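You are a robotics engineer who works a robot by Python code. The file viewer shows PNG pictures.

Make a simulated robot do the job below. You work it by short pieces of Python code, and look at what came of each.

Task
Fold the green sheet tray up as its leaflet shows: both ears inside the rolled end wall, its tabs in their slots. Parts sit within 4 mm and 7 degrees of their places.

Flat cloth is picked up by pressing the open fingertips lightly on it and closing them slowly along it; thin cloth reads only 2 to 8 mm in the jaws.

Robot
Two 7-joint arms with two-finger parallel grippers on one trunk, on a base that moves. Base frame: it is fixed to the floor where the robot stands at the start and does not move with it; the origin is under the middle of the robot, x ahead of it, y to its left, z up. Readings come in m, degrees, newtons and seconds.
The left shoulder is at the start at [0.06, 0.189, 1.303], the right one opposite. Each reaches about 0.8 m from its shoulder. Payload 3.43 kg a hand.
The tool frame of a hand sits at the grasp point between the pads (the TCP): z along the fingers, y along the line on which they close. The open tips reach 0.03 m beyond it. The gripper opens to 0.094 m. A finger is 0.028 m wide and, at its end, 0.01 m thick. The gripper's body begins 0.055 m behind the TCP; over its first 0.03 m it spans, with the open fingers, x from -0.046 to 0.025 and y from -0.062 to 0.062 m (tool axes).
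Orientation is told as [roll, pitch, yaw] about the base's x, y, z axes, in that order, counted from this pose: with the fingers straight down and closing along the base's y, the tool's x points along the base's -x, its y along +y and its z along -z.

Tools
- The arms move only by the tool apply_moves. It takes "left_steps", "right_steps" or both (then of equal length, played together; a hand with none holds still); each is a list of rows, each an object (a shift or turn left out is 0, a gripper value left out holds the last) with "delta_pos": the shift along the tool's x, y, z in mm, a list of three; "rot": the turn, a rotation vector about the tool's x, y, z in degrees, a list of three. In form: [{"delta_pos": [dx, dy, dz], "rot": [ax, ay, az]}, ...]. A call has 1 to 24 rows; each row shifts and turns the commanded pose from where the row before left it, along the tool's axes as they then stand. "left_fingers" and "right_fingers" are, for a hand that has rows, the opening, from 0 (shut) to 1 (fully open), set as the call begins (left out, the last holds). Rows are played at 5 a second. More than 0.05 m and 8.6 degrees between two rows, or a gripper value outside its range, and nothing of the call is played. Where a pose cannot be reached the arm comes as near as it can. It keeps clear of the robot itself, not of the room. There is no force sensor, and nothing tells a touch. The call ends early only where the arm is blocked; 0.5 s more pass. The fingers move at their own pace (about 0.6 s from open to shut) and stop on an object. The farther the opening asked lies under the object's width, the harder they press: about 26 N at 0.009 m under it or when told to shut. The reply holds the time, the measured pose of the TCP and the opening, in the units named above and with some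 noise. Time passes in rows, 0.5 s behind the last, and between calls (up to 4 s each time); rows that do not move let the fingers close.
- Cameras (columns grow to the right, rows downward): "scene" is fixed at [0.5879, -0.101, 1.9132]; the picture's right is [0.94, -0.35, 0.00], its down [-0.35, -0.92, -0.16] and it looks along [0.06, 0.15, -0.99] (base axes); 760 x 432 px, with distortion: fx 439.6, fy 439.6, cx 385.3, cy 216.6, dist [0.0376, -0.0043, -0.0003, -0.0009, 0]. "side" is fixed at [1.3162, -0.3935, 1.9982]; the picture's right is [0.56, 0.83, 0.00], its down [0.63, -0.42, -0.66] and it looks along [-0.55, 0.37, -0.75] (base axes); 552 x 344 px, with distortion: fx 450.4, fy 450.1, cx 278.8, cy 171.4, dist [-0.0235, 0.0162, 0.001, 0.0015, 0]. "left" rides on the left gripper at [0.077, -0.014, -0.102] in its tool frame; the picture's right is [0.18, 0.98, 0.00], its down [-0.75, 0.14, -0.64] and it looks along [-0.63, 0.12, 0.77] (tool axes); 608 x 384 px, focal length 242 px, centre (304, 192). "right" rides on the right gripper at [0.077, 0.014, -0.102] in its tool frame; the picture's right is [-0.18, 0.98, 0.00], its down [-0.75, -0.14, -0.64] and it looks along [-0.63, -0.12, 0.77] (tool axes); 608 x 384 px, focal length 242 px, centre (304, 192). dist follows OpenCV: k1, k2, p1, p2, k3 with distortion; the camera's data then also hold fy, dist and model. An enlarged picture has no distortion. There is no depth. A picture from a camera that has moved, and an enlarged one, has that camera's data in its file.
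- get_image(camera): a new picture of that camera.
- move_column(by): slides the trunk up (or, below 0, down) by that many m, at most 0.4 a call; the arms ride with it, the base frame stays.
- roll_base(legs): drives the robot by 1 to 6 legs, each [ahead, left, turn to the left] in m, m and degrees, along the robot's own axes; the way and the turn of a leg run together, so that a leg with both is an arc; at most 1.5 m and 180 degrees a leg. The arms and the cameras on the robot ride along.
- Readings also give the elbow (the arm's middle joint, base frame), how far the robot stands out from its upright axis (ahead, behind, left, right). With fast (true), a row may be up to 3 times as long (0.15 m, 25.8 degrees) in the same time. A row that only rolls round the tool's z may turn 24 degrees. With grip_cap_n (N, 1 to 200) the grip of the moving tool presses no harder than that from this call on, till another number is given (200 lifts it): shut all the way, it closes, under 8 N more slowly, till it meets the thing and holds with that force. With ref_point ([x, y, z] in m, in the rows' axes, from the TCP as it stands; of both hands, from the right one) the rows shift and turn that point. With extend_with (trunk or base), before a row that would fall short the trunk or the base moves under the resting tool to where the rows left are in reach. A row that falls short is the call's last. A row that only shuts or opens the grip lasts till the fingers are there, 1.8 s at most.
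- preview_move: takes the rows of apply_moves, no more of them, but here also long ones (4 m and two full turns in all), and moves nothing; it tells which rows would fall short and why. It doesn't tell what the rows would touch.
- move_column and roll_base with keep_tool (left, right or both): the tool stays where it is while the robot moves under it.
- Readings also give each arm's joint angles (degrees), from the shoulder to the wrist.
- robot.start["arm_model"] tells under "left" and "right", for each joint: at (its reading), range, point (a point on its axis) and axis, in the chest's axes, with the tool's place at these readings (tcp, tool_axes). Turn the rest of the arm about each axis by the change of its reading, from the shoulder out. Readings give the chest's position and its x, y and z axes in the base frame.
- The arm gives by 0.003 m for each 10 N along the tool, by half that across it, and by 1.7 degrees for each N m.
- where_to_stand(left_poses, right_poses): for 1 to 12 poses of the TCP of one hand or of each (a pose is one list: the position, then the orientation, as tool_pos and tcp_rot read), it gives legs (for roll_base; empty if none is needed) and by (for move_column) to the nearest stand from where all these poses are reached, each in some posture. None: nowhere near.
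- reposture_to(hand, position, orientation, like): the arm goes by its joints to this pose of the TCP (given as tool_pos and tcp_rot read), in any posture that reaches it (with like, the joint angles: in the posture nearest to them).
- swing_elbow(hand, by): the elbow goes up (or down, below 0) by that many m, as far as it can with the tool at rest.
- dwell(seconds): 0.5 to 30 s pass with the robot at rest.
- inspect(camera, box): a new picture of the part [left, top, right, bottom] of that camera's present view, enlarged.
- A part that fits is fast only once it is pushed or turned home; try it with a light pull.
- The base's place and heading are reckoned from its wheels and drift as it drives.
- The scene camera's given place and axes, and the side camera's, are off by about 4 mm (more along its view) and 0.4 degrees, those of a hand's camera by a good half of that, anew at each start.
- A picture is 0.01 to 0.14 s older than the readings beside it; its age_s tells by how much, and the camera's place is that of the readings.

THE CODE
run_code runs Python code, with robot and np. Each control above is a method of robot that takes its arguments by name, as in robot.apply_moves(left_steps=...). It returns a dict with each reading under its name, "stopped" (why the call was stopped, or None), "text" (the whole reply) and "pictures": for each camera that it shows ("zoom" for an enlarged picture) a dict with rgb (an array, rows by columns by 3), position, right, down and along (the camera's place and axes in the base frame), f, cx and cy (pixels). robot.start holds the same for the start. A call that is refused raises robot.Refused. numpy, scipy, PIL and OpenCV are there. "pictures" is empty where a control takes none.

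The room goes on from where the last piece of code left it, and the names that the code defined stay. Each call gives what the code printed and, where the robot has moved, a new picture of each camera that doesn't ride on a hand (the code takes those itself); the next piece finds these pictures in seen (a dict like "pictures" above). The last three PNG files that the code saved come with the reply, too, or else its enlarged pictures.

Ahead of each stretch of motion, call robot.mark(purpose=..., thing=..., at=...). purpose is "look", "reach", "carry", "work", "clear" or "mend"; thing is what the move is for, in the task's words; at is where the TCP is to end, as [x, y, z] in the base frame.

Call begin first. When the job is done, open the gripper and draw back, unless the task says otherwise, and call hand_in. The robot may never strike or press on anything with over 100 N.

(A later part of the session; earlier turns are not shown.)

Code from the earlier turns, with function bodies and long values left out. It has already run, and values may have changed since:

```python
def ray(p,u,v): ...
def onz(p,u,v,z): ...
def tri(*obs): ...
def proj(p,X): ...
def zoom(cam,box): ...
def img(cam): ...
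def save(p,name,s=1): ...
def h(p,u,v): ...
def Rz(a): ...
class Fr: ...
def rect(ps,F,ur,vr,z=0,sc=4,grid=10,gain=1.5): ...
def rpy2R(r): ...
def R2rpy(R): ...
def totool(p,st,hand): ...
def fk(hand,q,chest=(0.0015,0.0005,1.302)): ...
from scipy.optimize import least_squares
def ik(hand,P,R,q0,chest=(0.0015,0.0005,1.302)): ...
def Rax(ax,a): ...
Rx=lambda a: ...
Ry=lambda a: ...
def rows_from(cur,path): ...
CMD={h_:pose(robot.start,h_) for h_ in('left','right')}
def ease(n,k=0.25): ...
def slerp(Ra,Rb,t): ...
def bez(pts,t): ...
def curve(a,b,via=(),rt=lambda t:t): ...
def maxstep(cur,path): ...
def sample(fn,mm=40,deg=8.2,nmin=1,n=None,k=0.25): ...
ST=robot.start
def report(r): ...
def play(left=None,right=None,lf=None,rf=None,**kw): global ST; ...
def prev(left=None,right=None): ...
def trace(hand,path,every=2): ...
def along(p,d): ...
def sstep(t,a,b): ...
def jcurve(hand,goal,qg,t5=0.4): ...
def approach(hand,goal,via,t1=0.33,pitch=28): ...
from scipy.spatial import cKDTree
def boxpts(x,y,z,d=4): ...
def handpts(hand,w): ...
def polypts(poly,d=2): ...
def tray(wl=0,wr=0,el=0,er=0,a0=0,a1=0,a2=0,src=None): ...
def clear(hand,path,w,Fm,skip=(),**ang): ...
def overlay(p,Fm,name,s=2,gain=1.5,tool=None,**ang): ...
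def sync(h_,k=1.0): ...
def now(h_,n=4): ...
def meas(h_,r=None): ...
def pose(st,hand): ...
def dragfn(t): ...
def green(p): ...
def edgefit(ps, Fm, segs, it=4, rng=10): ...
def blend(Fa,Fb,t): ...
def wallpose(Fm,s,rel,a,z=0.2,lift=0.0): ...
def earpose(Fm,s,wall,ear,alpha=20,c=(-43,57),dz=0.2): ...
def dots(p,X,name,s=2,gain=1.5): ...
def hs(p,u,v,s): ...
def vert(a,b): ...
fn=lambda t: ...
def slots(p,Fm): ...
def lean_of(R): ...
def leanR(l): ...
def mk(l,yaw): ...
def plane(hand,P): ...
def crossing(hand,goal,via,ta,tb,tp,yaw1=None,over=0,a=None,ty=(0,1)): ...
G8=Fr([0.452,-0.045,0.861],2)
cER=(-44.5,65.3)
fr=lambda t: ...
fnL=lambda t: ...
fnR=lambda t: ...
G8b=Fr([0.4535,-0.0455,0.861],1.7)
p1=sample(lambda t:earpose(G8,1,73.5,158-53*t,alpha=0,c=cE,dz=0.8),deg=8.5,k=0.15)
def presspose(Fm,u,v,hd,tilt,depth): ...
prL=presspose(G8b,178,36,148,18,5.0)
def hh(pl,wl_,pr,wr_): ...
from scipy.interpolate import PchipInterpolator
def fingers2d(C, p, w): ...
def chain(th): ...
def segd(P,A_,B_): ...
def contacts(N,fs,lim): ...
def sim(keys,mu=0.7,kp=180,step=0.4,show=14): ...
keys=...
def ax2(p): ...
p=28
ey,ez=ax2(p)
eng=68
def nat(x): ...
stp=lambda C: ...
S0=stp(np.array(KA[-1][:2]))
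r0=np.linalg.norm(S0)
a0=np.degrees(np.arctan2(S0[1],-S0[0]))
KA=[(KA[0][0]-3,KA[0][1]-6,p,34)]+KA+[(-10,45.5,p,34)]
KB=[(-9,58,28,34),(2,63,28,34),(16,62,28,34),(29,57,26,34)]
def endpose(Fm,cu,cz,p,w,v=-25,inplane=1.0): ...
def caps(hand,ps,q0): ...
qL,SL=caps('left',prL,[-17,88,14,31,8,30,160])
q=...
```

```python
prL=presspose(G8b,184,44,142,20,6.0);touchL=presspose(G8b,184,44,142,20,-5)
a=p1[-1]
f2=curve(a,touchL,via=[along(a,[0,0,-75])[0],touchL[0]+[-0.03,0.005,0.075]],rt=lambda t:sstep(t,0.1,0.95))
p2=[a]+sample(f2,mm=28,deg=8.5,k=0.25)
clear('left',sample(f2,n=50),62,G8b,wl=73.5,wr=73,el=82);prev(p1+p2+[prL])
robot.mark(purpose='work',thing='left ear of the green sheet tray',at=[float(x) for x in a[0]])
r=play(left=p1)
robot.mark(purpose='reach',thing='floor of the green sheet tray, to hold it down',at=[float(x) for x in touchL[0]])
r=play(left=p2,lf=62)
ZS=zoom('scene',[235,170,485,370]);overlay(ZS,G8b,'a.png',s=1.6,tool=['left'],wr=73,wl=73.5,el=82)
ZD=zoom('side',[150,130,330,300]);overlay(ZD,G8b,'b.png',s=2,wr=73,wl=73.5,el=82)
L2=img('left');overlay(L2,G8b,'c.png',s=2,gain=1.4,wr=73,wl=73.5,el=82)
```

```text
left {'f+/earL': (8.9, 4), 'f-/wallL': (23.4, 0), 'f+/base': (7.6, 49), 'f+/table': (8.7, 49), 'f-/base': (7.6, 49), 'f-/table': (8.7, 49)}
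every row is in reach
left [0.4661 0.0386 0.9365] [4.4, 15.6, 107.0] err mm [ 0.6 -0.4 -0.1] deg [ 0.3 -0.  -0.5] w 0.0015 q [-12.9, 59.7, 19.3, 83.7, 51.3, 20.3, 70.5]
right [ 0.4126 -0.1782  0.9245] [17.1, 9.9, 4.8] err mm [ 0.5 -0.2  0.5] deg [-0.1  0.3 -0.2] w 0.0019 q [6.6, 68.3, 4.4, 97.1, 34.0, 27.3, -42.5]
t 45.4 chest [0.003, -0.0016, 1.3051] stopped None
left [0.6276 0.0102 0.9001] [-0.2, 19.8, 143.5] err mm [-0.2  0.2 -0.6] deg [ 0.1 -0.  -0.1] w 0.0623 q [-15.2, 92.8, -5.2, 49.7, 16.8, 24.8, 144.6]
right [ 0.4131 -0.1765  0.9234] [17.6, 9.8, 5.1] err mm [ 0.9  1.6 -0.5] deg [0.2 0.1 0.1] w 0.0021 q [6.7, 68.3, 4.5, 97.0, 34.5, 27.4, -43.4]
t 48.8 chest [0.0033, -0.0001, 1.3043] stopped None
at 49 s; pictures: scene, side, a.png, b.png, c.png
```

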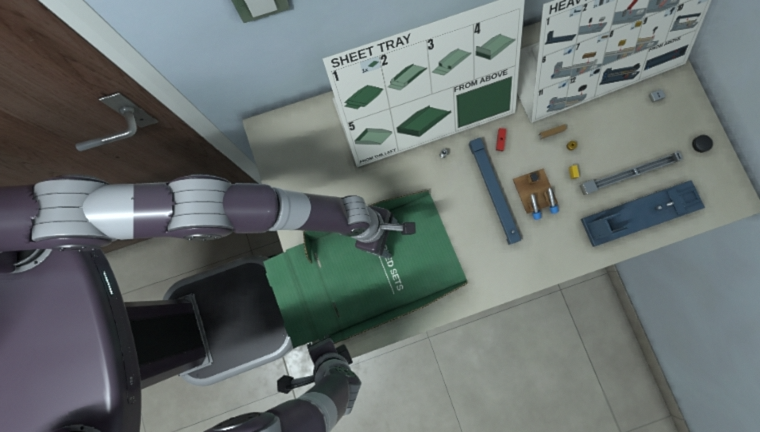

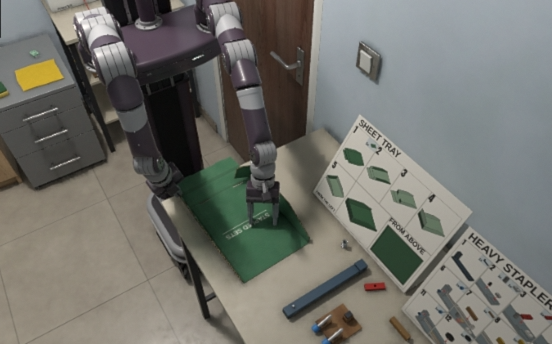

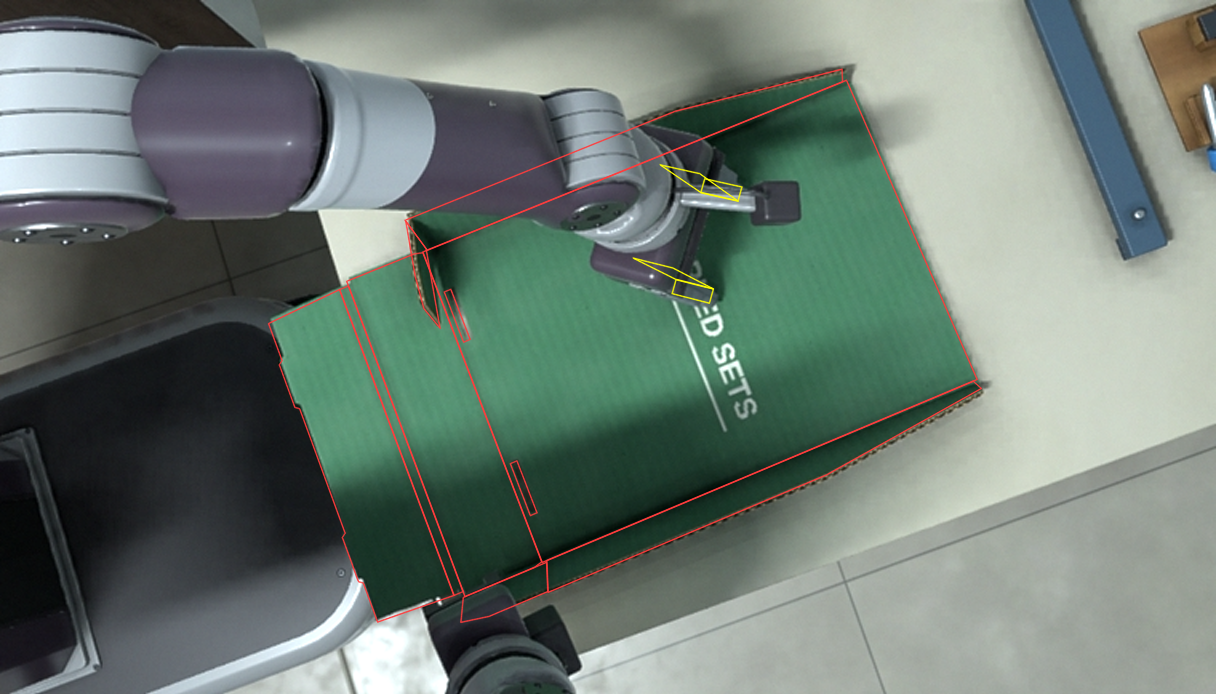

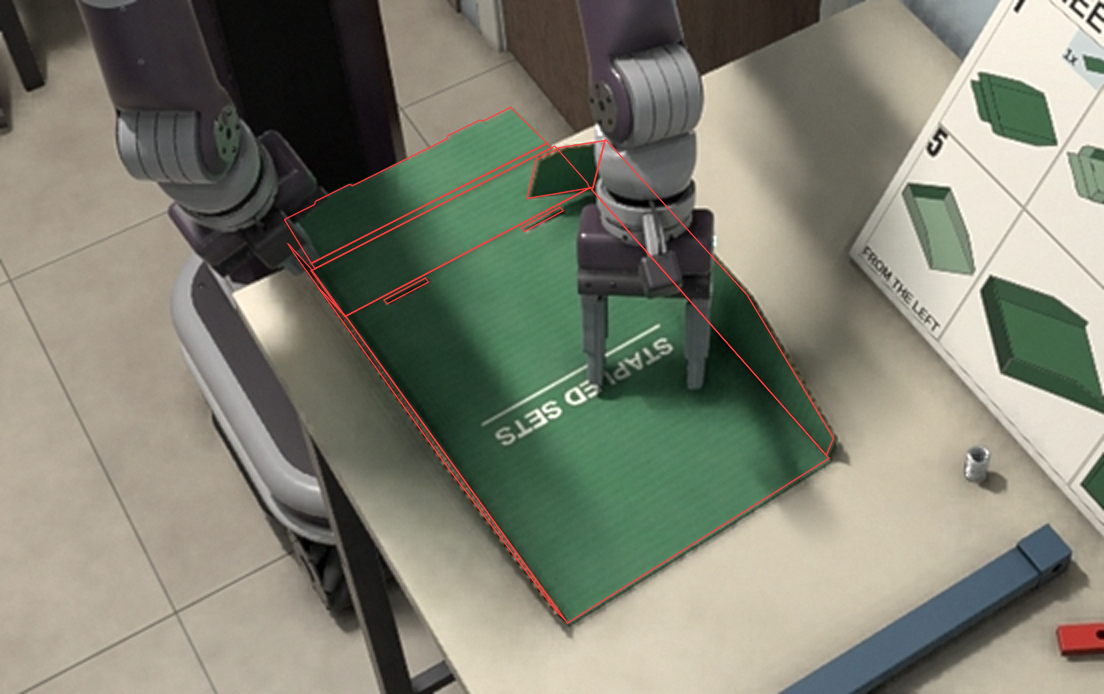

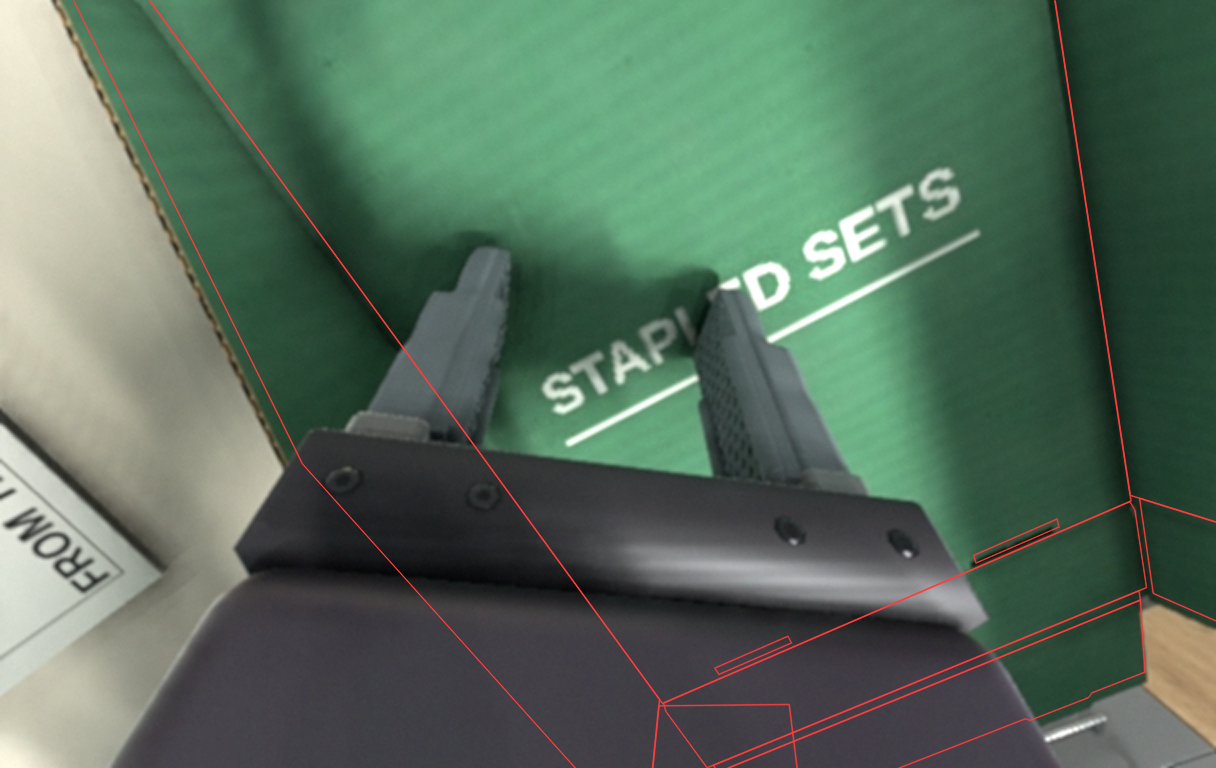

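```python
pr3=presspose(G8b,184,44,142,20,3.0)
pL=sample(curve(CMD['left'],pr3),n=3,k=0.5)
fnR=lambda t:earpose(G8,-1,73,158*t,alpha=-10,c=cER,dz=0.5)
pR=[CMD['right']]*2+sample(fnR,deg=8.5,k=0.1);print(len(pR));prev(pL,pR)
robot.mark(purpose='work',thing='right ear of the green sheet tray',at=[float(x) for x in pR[-1][0]])
r=play(pL,pR)
ZS=zoom('scene',[235,170,485,370]);overlay(ZS,G8b,'a.png',s=1.6,tool=['left'],wr=73,wl=73.5,el=82,er=158)
ZD=zoom('side',[150,130,330,300]);overlay(ZD,G8b,'b.png',s=2,wr=73,wl=73.5,el=82,er=158)
ZR=zoom('right',[160,40,440,240]);overlay(ZR,G8b,'c.png',s=1.7,gain=2,wr=73,wl=73.5,el=82,er=158)
```

```text
23
every row is in reach
left [0.6278 0.0096 0.8969] [0.1, 20.1, 143.7] err mm [-0.1 -0.4  4.3] deg [-0.1 -0.1 -0.2] w 0.0623 q [-15.1, 94.1, -5.5, 48.1, 17.1, 25.4, 144.3]
right [ 0.5032 -0.1563  0.9286] [-16.9, 16.4, -159.7] err mm [-0.4  1.4 -0.6] deg [ 0.6 -0.2  0.1] w 0.0021 q [5.8, 71.9, -0.1, 93.9, 73.0, 23.3, 81.3]
t 53.7 chest [0.002, -0.0005, 1.3048] stopped None
at 54 s; pictures: scene, side, a.png, b.png, c.png
```

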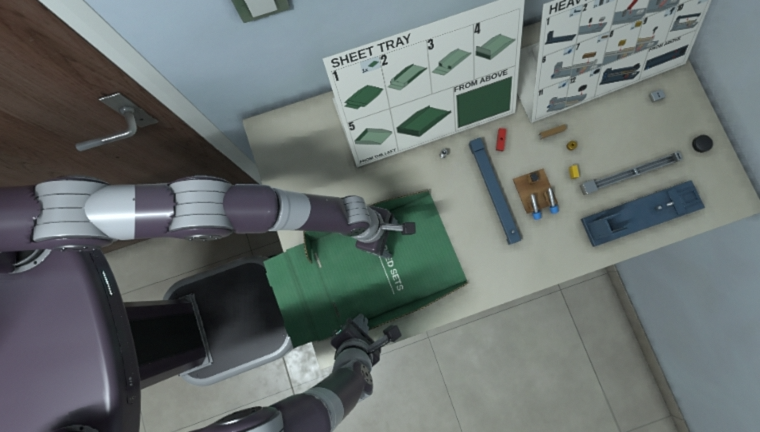

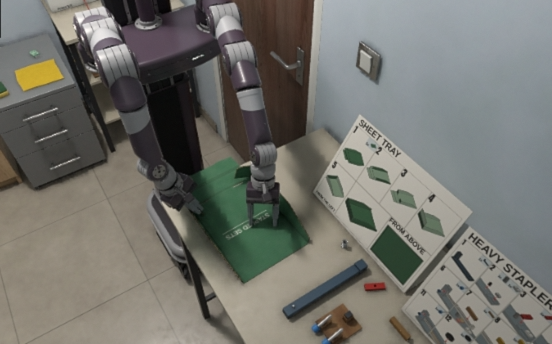

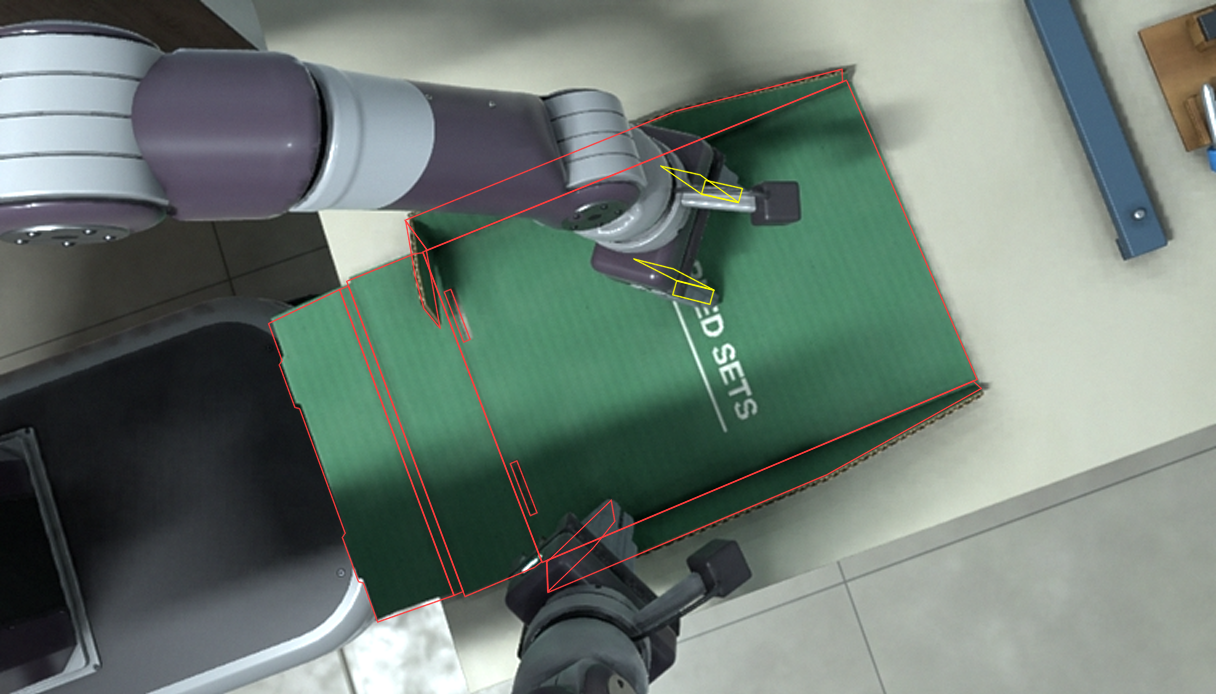

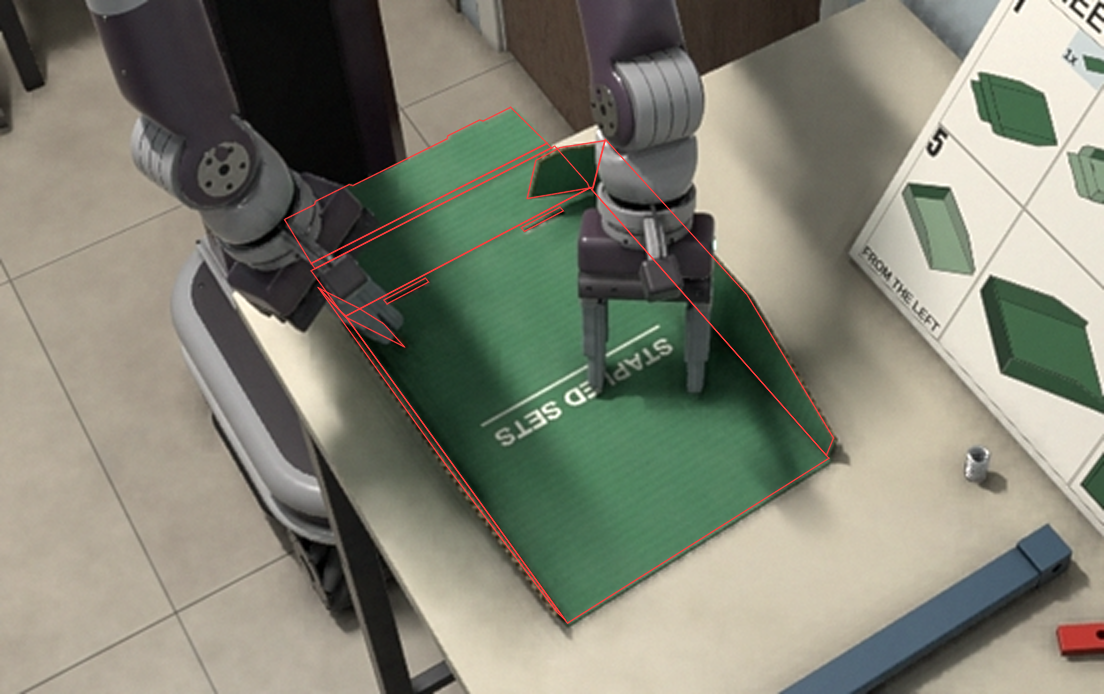

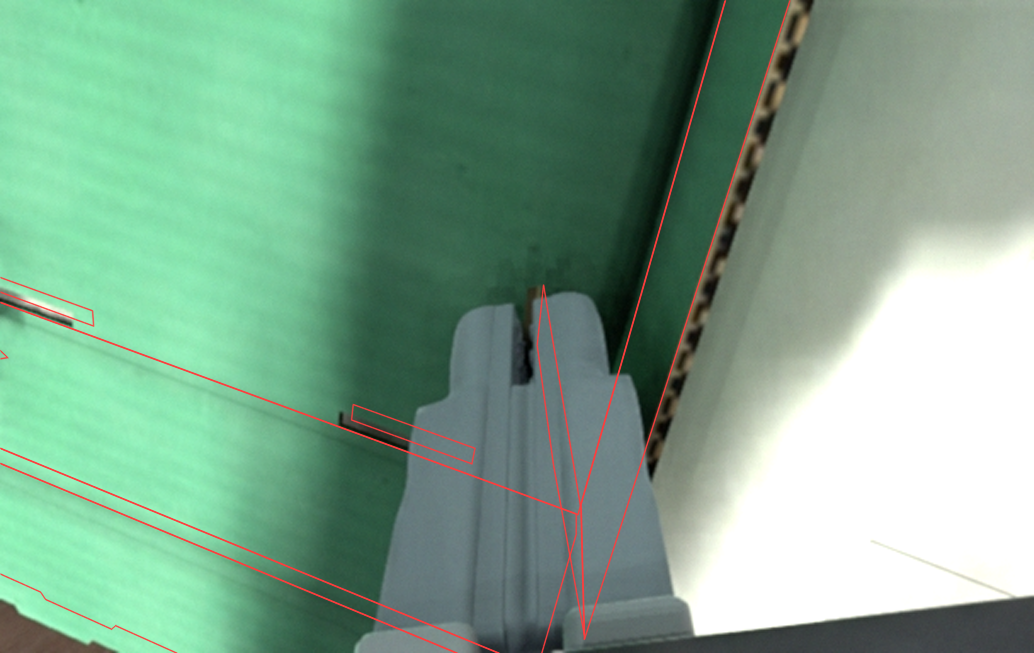

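```python
p1=sample(lambda t:earpose(G8,-1,73,158-64*t,alpha=-10,c=cER,dz=0.5),deg=8.5,k=0.15)
a=p1[-1];VR=-24
S1=endpose(G8b,-139,16,7,34,v=VR)
f2=crossing('right',S1,[along(a,[0,0,-60])[0],np.array([0.45,-0.125,1.0]),np.array([0.37,-0.09,0.995]),S1[0]+[0.003,0,0.05]],0.42,0.0,(0.45,1.0),a=a)
def keypath(Fm,keys,v):
    keys=np.array(keys,float);s=np.r_[0,np.cumsum(np.linalg.norm(np.diff(keys,axis=0),axis=1))];ip=PchipInterpolator(s/s[-1],keys)
    return lambda t:endpose(Fm,*ip(t),v=v)
f3=keypath(G8b,[(-139,16,7,34),(-135,-20,12,34),(-124,-52,20,34),(-107,-76,28,34)],VR)
def join(fs,ws):
    e=np.r_[0,np.cumsum(ws)]/sum(ws)
    def fn(t):
        i=min(np.searchsorted(e,t,'right')-1,len(fs)-1);return fs[i]((t-e[i])/(e[i+1]-e[i]))
    return fn
f23=join([f2,f3],[2.6,1]);p2=[a]+sample(f23,mm=32,deg=8.3,k=0.12);print(len(p1),len(p2))
clear('right',sample(f23,n=80),34,G8b,wl=73.5,wr=73,el=82,er=82);trace('right',p2,1)
prev(None,p1[2::3]+p2[:21])
```

```text
9 18
right {'f+/earR': (22.9, 9), 'f-/earR': (5.8, 2), 'f+/flap': (7.5, 66), 'body/flap': (10.2, 79)}
right 0 [ 5. 65. 12. 89. 61. 31. 29.] 0.0 0.0 tcp [ 0.462 -0.131  0.938] wr [ 0.462 -0.224  1.121] el [ 0.365 -0.215  1.375]
right 1 [ 5. 62. 14. 90. 60. 31. 30.] 0.0 0.0 tcp [ 0.461 -0.135  0.947] wr [ 0.461 -0.226  1.13 ] el [ 0.362 -0.217  1.384]
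right 2 [ 4. 58. 15. 93. 58. 27. 33.] 0.0 0.0 tcp [ 0.46  -0.139  0.963] wr [ 0.456 -0.217  1.152] el [ 0.356 -0.21   1.406]
right 3 [ 0. 53. 14. 98. 51. 19. 42.] 0.0 0.0 tcp [ 0.453 -0.138  0.976] wr [ 0.447 -0.189  1.174] el [ 0.348 -0.189  1.428]
right 4 [ -5.  51.  13. 104.  34.  11.  62.] 0.0 0.0 tcp [ 0.442 -0.132  0.984] wr [ 0.433 -0.156  1.187] el [ 0.341 -0.164  1.444]
right 5 [-10.  49.  13. 107.   6.   7.  94.] 0.0 0.0 tcp [ 0.426 -0.124  0.987] wr [ 0.414 -0.128  1.192] el [ 0.333 -0.142  1.452]
right 6 [-12.  48.  15. 111.   0.   3. 103.] 0.0 0.0 tcp [ 0.406 -0.114  0.986] wr [ 0.394 -0.116  1.191] el [ 0.328 -0.131  1.455]
right 7 [-15.  47.  16. 115.  -0.  -2. 105.] 0.0 0.0 tcp [ 0.383 -0.103  0.982] wr [ 0.369 -0.107  1.186] el [ 0.325 -0.119  1.455]
right 8 [-18.  48.  16. 119.   0.  -8. 107.] 0.0 0.0 tcp [ 0.359 -0.094  0.973] wr [ 0.342 -0.099  1.177] el [ 0.324 -0.105  1.449]
right 9 [-21.  51.  16. 123.   0. -15. 110.] 0.0 0.0 tcp [ 0.335 -0.086  0.961] wr [ 0.316 -0.093  1.165] el [ 0.325 -0.09   1.437]
right 10 [-23.  54.  16. 125.   0. -22. 112.] 0.0 0.0 tcp [ 0.315 -0.08   0.945] wr [ 0.293 -0.09   1.148] el [ 0.327 -0.075  1.418]
right 11 [-25.  59.  16. 125.   0. -27. 114.] 0.0 0.0 tcp [ 0.301 -0.077  0.926] wr [ 0.277 -0.088  1.129] el [ 0.331 -0.062  1.395]
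right 12 [-26.  64.  16. 123.   0. -31. 114.] 0.0 0.0 tcp [ 0.295 -0.076  0.904] wr [ 0.27  -0.088  1.107] el [ 0.335 -0.056  1.37 ]
right 13 [-26.  70.  16. 121.   0. -37. 114.] 0.0 0.0 tcp [ 0.295 -0.077  0.88 ] wr [ 0.26  -0.093  1.081] el [ 0.34  -0.055  1.339]
right 14 [-25.  76.  16. 118.   0. -45. 113.] 0.0 0.0 tcp [ 0.298 -0.077  0.856] wr [ 0.248 -0.101  1.053] el [ 0.342 -0.056  1.305]
right 15 [-25.  83.  16. 115.   0. -55. 111.] 0.0 0.0 tcp [ 0.304 -0.078  0.832] wr [ 0.235 -0.109  1.023] el [ 0.342 -0.06   1.269]
right 16 [-24.  88.  15. 111.   0. -61. 110.] 0.0 0.0 tcp [ 0.312 -0.079  0.813] wr [ 0.227 -0.116  0.996] el [ 0.339 -0.066  1.239]
right 17 [-23.  91.  15. 108.   0. -64. 109.] 0.0 0.0 tcp [ 0.318 -0.079  0.805] wr [ 0.224 -0.119  0.983] el [ 0.338 -0.069  1.226]
every row is in reach
at 54 s; pictures: scene, side
```

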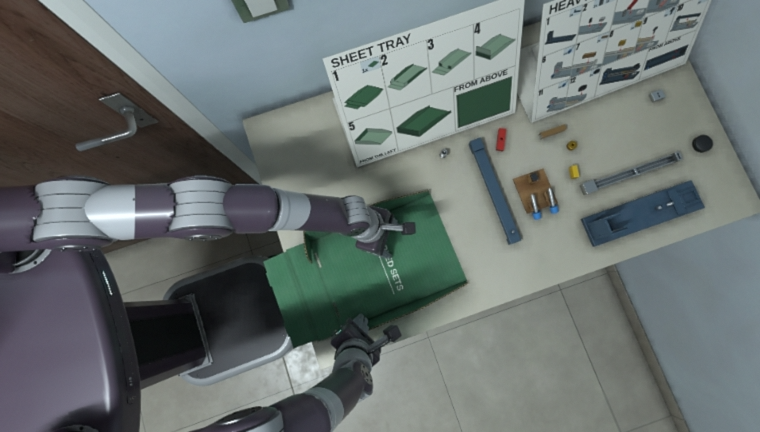

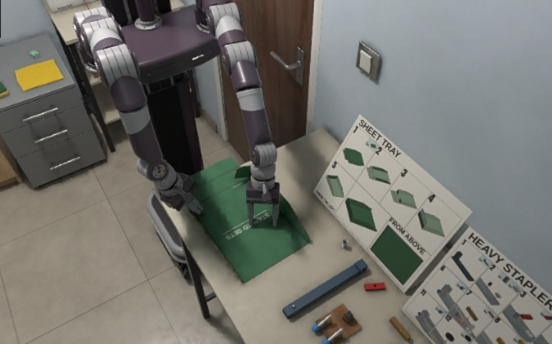

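```python
robot.mark(purpose='work',thing='right ear of the green sheet tray',at=[float(x) for x in a[0]])
r=play(right=p1)
robot.mark(purpose='reach',thing='end wall of the green sheet tray',at=[float(x) for x in p2[-1][0]])
pr6=presspose(G8b,184,44,142,20,5.5)
r=play([CMD['left']]*(len(p2)-2)+[pr6]*2,p2,rf=34)
ZS=zoom('scene',[235,170,485,370]);overlay(ZS,G8b,'a.png',s=1.6,tool=['right'],wr=73,wl=73.5,el=82,er=82)
ZD=zoom('side',[150,110,330,300]);overlay(ZD,G8b,'b.png',s=2,wr=73,wl=73.5,el=82,er=82)
R2=img('right');overlay(R2,G8b,'c.png',s=2,gain=1.4,wr=73,wl=73.5,el=82,er=82)
```

```text
left [0.6275 0.0096 0.8966] [0.1, 20.1, 143.6] err mm [-0.3 -0.5  3.9] deg [-0.1 -0.1 -0.2] w 0.0623 q [-15.1, 94.2, -5.5, 48.0, 17.1, 25.4, 144.3]
right [ 0.4608 -0.1296  0.9377] [-1.3, 27.4, -92.1] err mm [-0.8  1.1 -0.2] deg [ 0.4 -0.1  0.4] w 0.0021 q [4.9, 67.4, 6.7, 93.1, 62.3, 31.1, 27.6]
t 55.9 chest [0.0017, -0.0005, 1.3048] stopped None
left [0.6286 0.0099 0.8969] [0.1, 20.2, 143.7] err mm [ 0.7 -0.1  6.8] deg [-0.1 -0.1 -0.1] w 0.0623 q [-15.0, 91.5, 1.3, 42.6, 16.4, 26.7, 145.1]
right [ 0.3172 -0.0771  0.806 ] [28.3, 9.6, -83.0] err mm [-0.3  1.9  0.9] deg [0.4 0.  0.4] w 0.0339 q [-23.3, 53.9, 84.8, 54.6, -0.6, -43.1, 109.3]
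t 61.1 chest [0.0003, -0.0005, 1.3031] stopped None
at 61 s; pictures: scene, side, a.png, b.png, c.png
```

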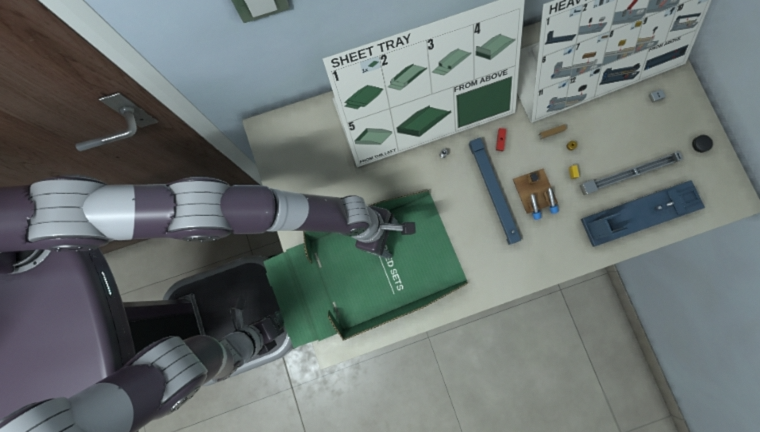

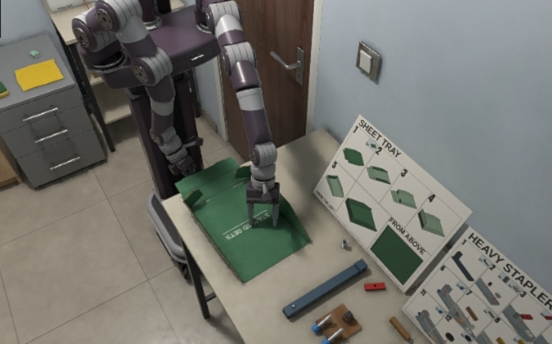

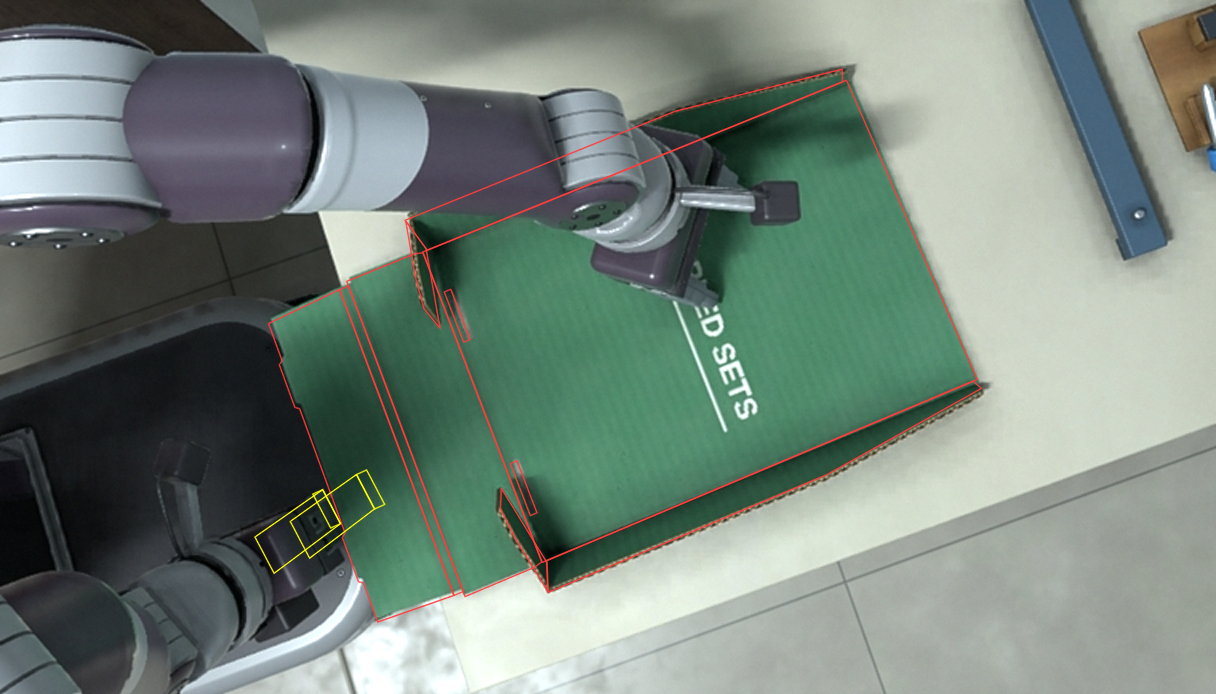

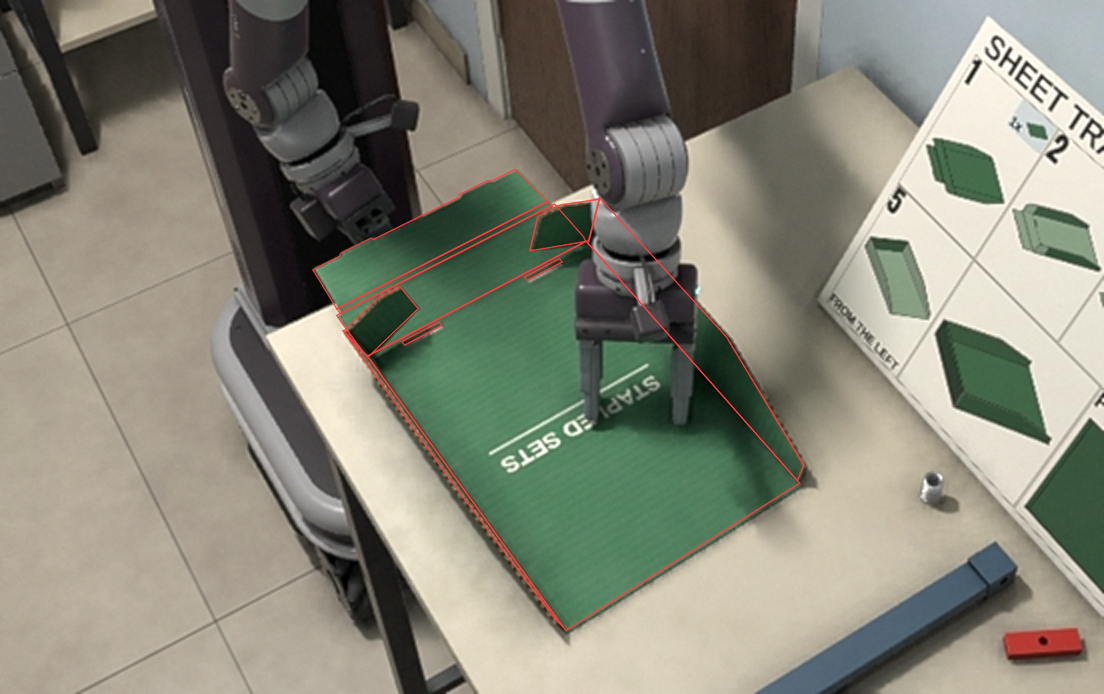

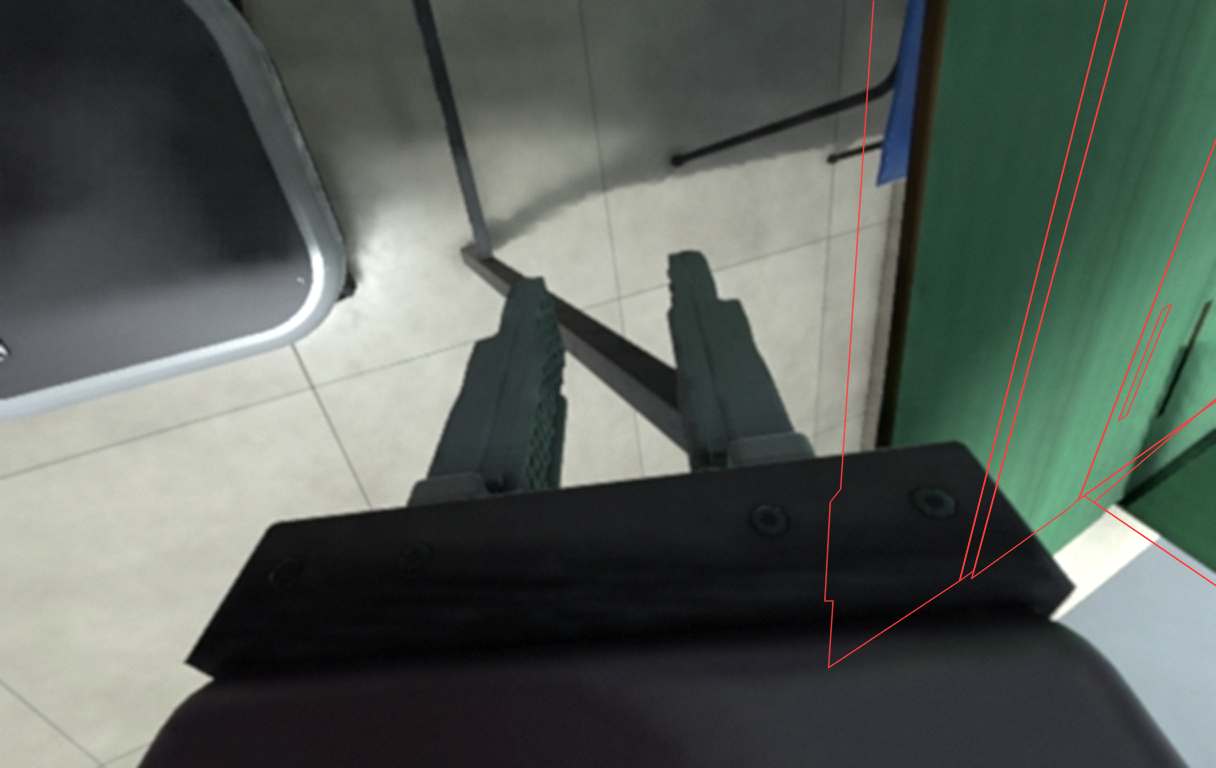

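```python
print(ST['right_tool_pos'],meas('right')[0],CMD['right'][0],ST['chest axes'],ST['robot x, y, heading'])
pc=dict(R2);print('cam',G8b.l(pc['position']))
pc['position']=pc['position']-np.array(pc['right'])*0.0015
obs=[((-115,0,0),(-115,40,0),[(931,50),(908,230),(884,440)]),((8.8,-44,1.5),(8.8,-81,1.5),[(1210,303),(1165,412)])]
def f(x):
    o=[]
    for a_,b_,qs in obs:
        A_,B_=proj(pc,G8b.w([np.array(a_)+[x[0],0,x[1]],np.array(b_)+[x[0],0,x[1]]]))*2;d=(B_-A_)/np.linalg.norm(B_-A_)
        o+=[np.cross(np.r_[d,0],np.r_[np.array(q)-A_,0])[2] for q in qs]
    return o
s=least_squares(f,[0,0]);print(s.x,s.fun)
Z=zoom('side',[170,120,250,180]);overlay(Z,G8b,'a.png',s=2,gain=2.2,tool=['right'],wr=73,wl=73.5,el=82,er=82)
Z=zoom('scene',[225,295,315,365]);overlay(Z,G8b,'b.png',s=1.5,gain=2.5,tool=['right'],wr=73,wl=73.5,el=82,er=82)
```

```text
[0.3172, -0.0774, 0.804] [ 0.3172 -0.0771  0.806 ] [ 0.3176 -0.079   0.8052] [[1.0, 0.0, 0.0], [0.0, 1.0, 0.0005], [0.0, -0.0005, 1.0]] [0.0018, 0.0012, 0.2]
cam [-179.1266   28.7267   52.    ]
[2.0187 4.3672] [ 0.8644 -0.9003 -0.1453  1.4517 -1.6364]
at 61 s; pictures: a.png, b.png
```

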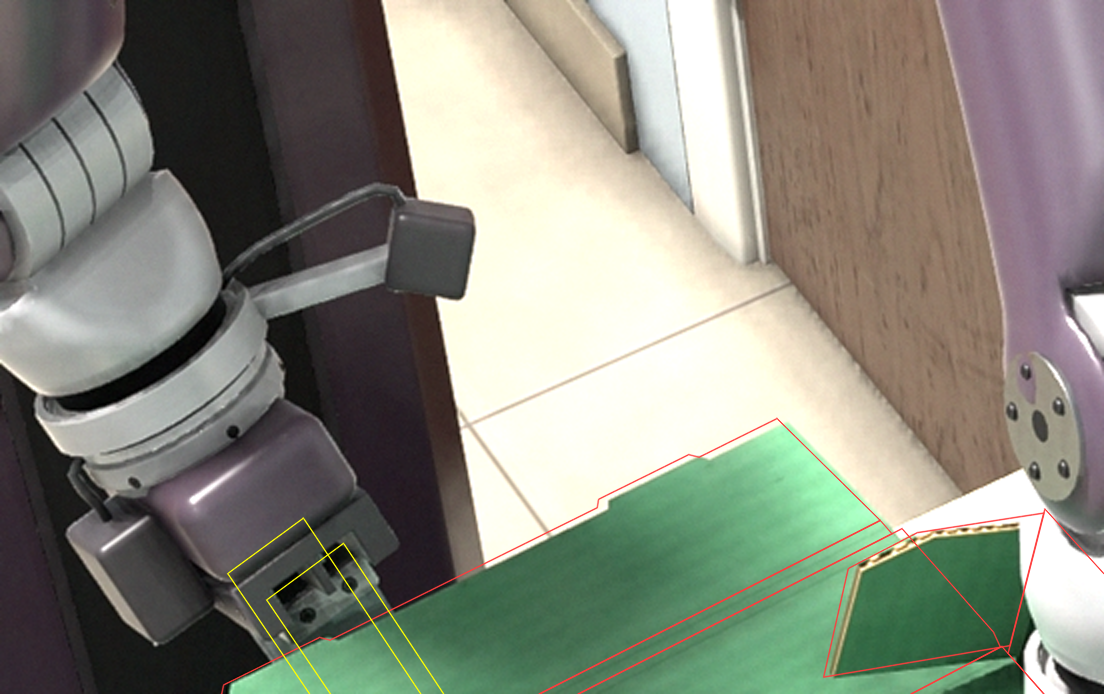

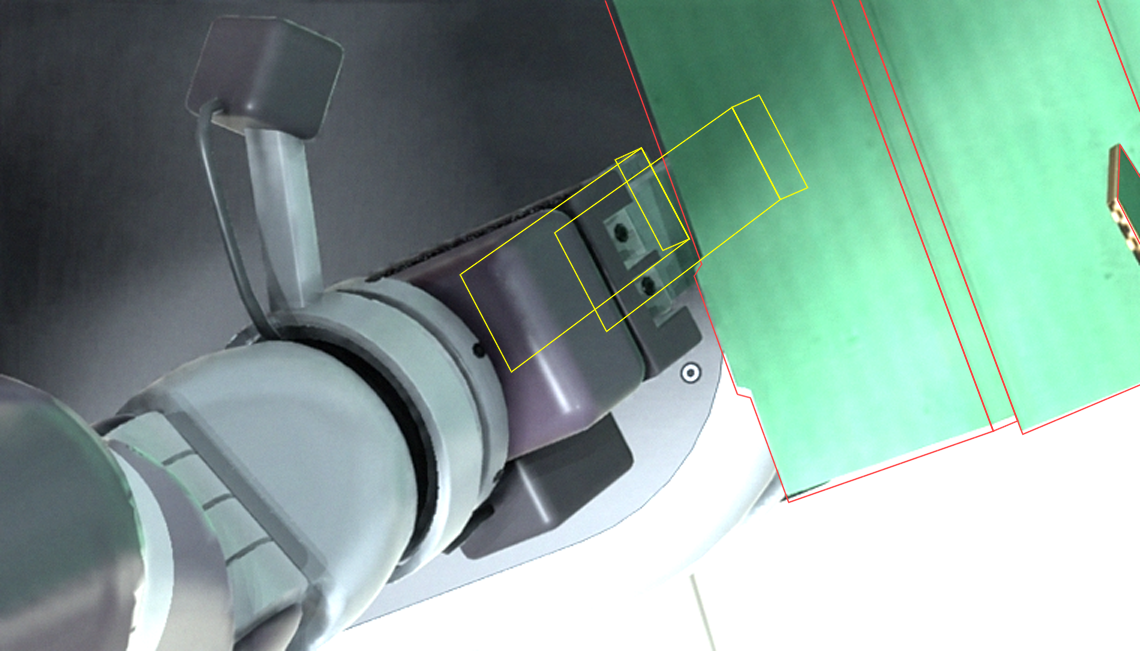

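```python
G9=Fr(G8b.o+[0.001,0.0008,0.0007],1.7)
sync('right',0.6)
kA=[(-108,-76.5,28,34),(-103,-60,28,34)]+[(-99.5,-46,28,34)]+KA[3:-1]+[(-11,45.5,28,34)]
fA=keypath(G9,kA,VR);pA=sample(fA,mm=14,k=0.15);print(len(pA),maxstep(CMD['right'],pA))
prev(None,pA+[endpose(G9,*k_,v=VR) for k_ in KB+[(32,44,14,34),(32.5,28,4,34),(18.5,22,0,20),(8,9,-6,14)]][-24+len(pA):])
robot.mark(purpose='work',thing='end wall of the green sheet tray',at=[float(x) for x in pA[-1][0]])
r=play(right=pA)
st_=dict(wr=73,wl=73.5,el=88,er=88,a0=87,a1=9,a2=8)
ZS=zoom('scene',[235,190,435,370]);overlay(ZS,G8b,'a.png',s=1.6,tool=['right'],**st_)
ZD=zoom('side',[160,120,300,250]);overlay(ZD,G8b,'b.png',s=2,gain=2,**st_)
R2=img('right');overlay(R2,G8b,'c.png',s=2,gain=1.4,**st_)
```

```text
14 (np.float64(13.268302561880404), np.float64(0.33073718344661995))
every row is in reach
left [0.6297 0.0103 0.8976] [-0.2, 20.5, 143.7] err mm [1.9 0.3 7.4] deg [-0.2 -0.5  0. ] w 0.0623 q [-14.9, 92.4, 0.9, 41.7, 16.3, 26.7, 145.2]
right [ 0.4112 -0.0742  0.9268] [28.0, 6.6, -84.7] err mm [-3.5 -0.2 -0.3] deg [-0.3  0.3 -0.1] w 0.0335 q [-18.4, 28.8, 74.7, 73.3, 1.0, -25.4, 103.8]
t 64.3 chest [-0.0007, -0.0007, 1.3059] stopped None
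at 64 s; pictures: scene, side, a.png, b.png, c.png
```

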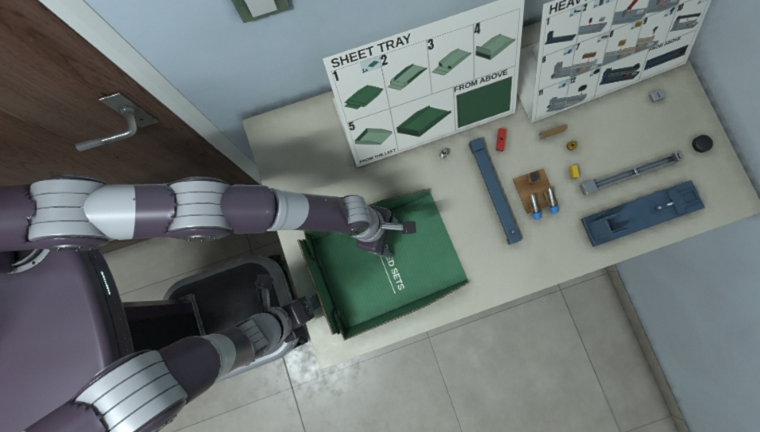

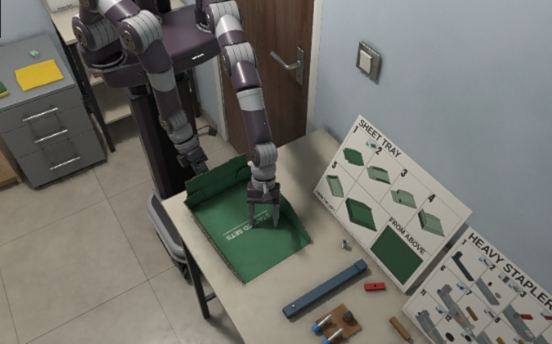

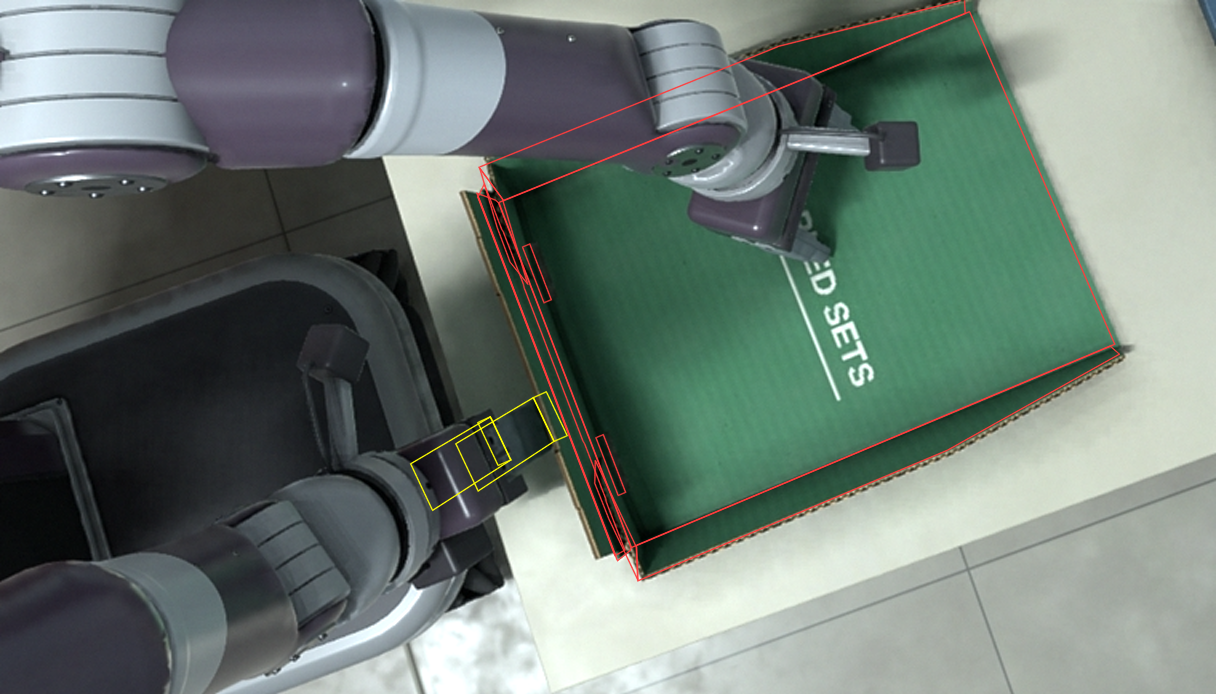

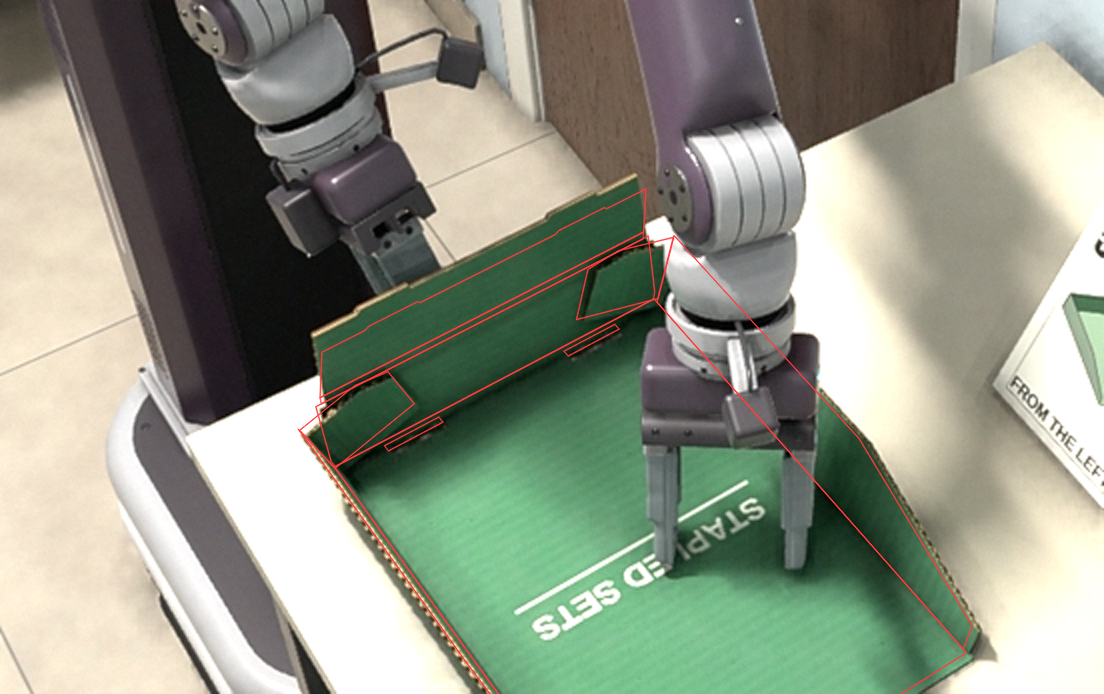

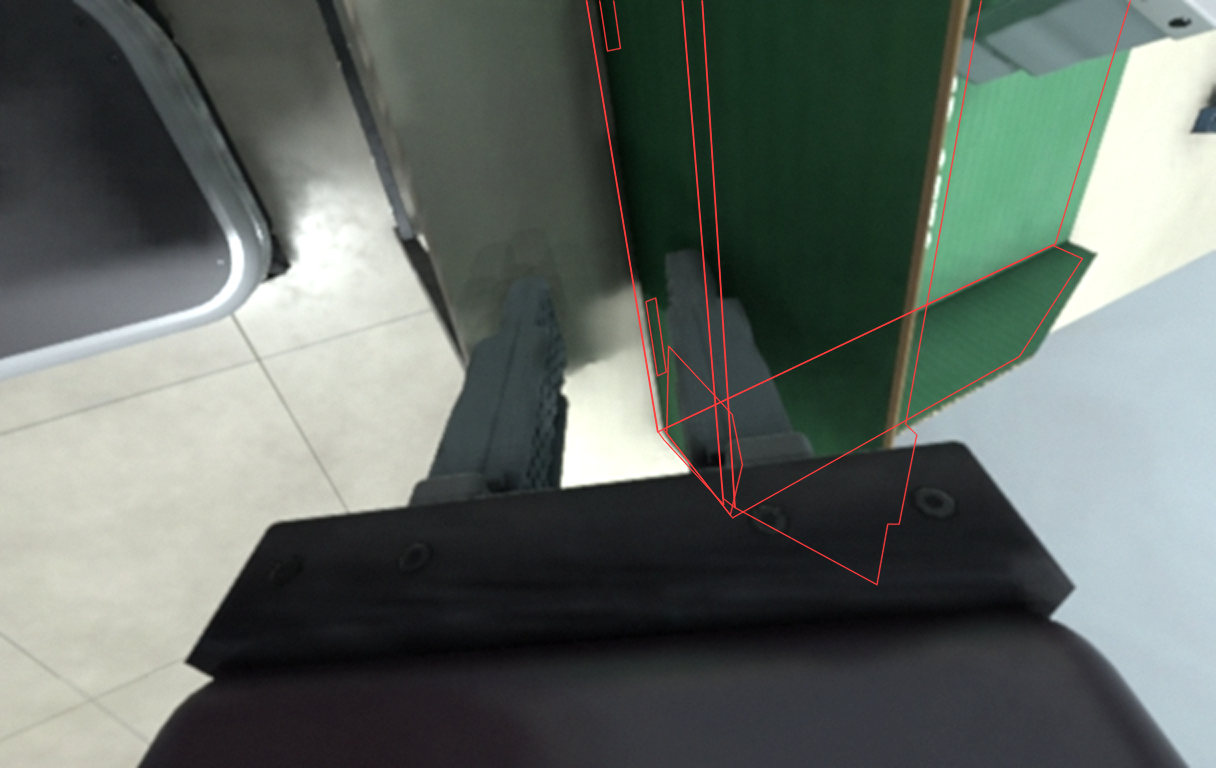

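```python
Z1=zoom('scene',[295,285,385,350]);Z2=zoom('side',[175,160,245,215]);Z3=zoom('side',[210,140,280,195])
G10=Fr(G8b.w([2.5,0,0]),1.7)
st_=dict(wr=73,wl=73.5,el=85,er=85,a0=84,a1=5,a2=4)
overlay(Z1,G10,'a.png',s=1.6,gain=2.2,tool=['right'],**st_);overlay(Z2,G10,'b.png',s=2,gain=2.8,**st_);overlay(Z3,G10,'c.png',s=2,gain=2.8,**st_)
m=meas('right');print(G10.l(m[0]+m[1]@np.array([0,16.7,30])/1000))
```

```text
[-17.0398 -23.489   47.2181]
at 64 s; pictures: a.png, b.png, c.png
```

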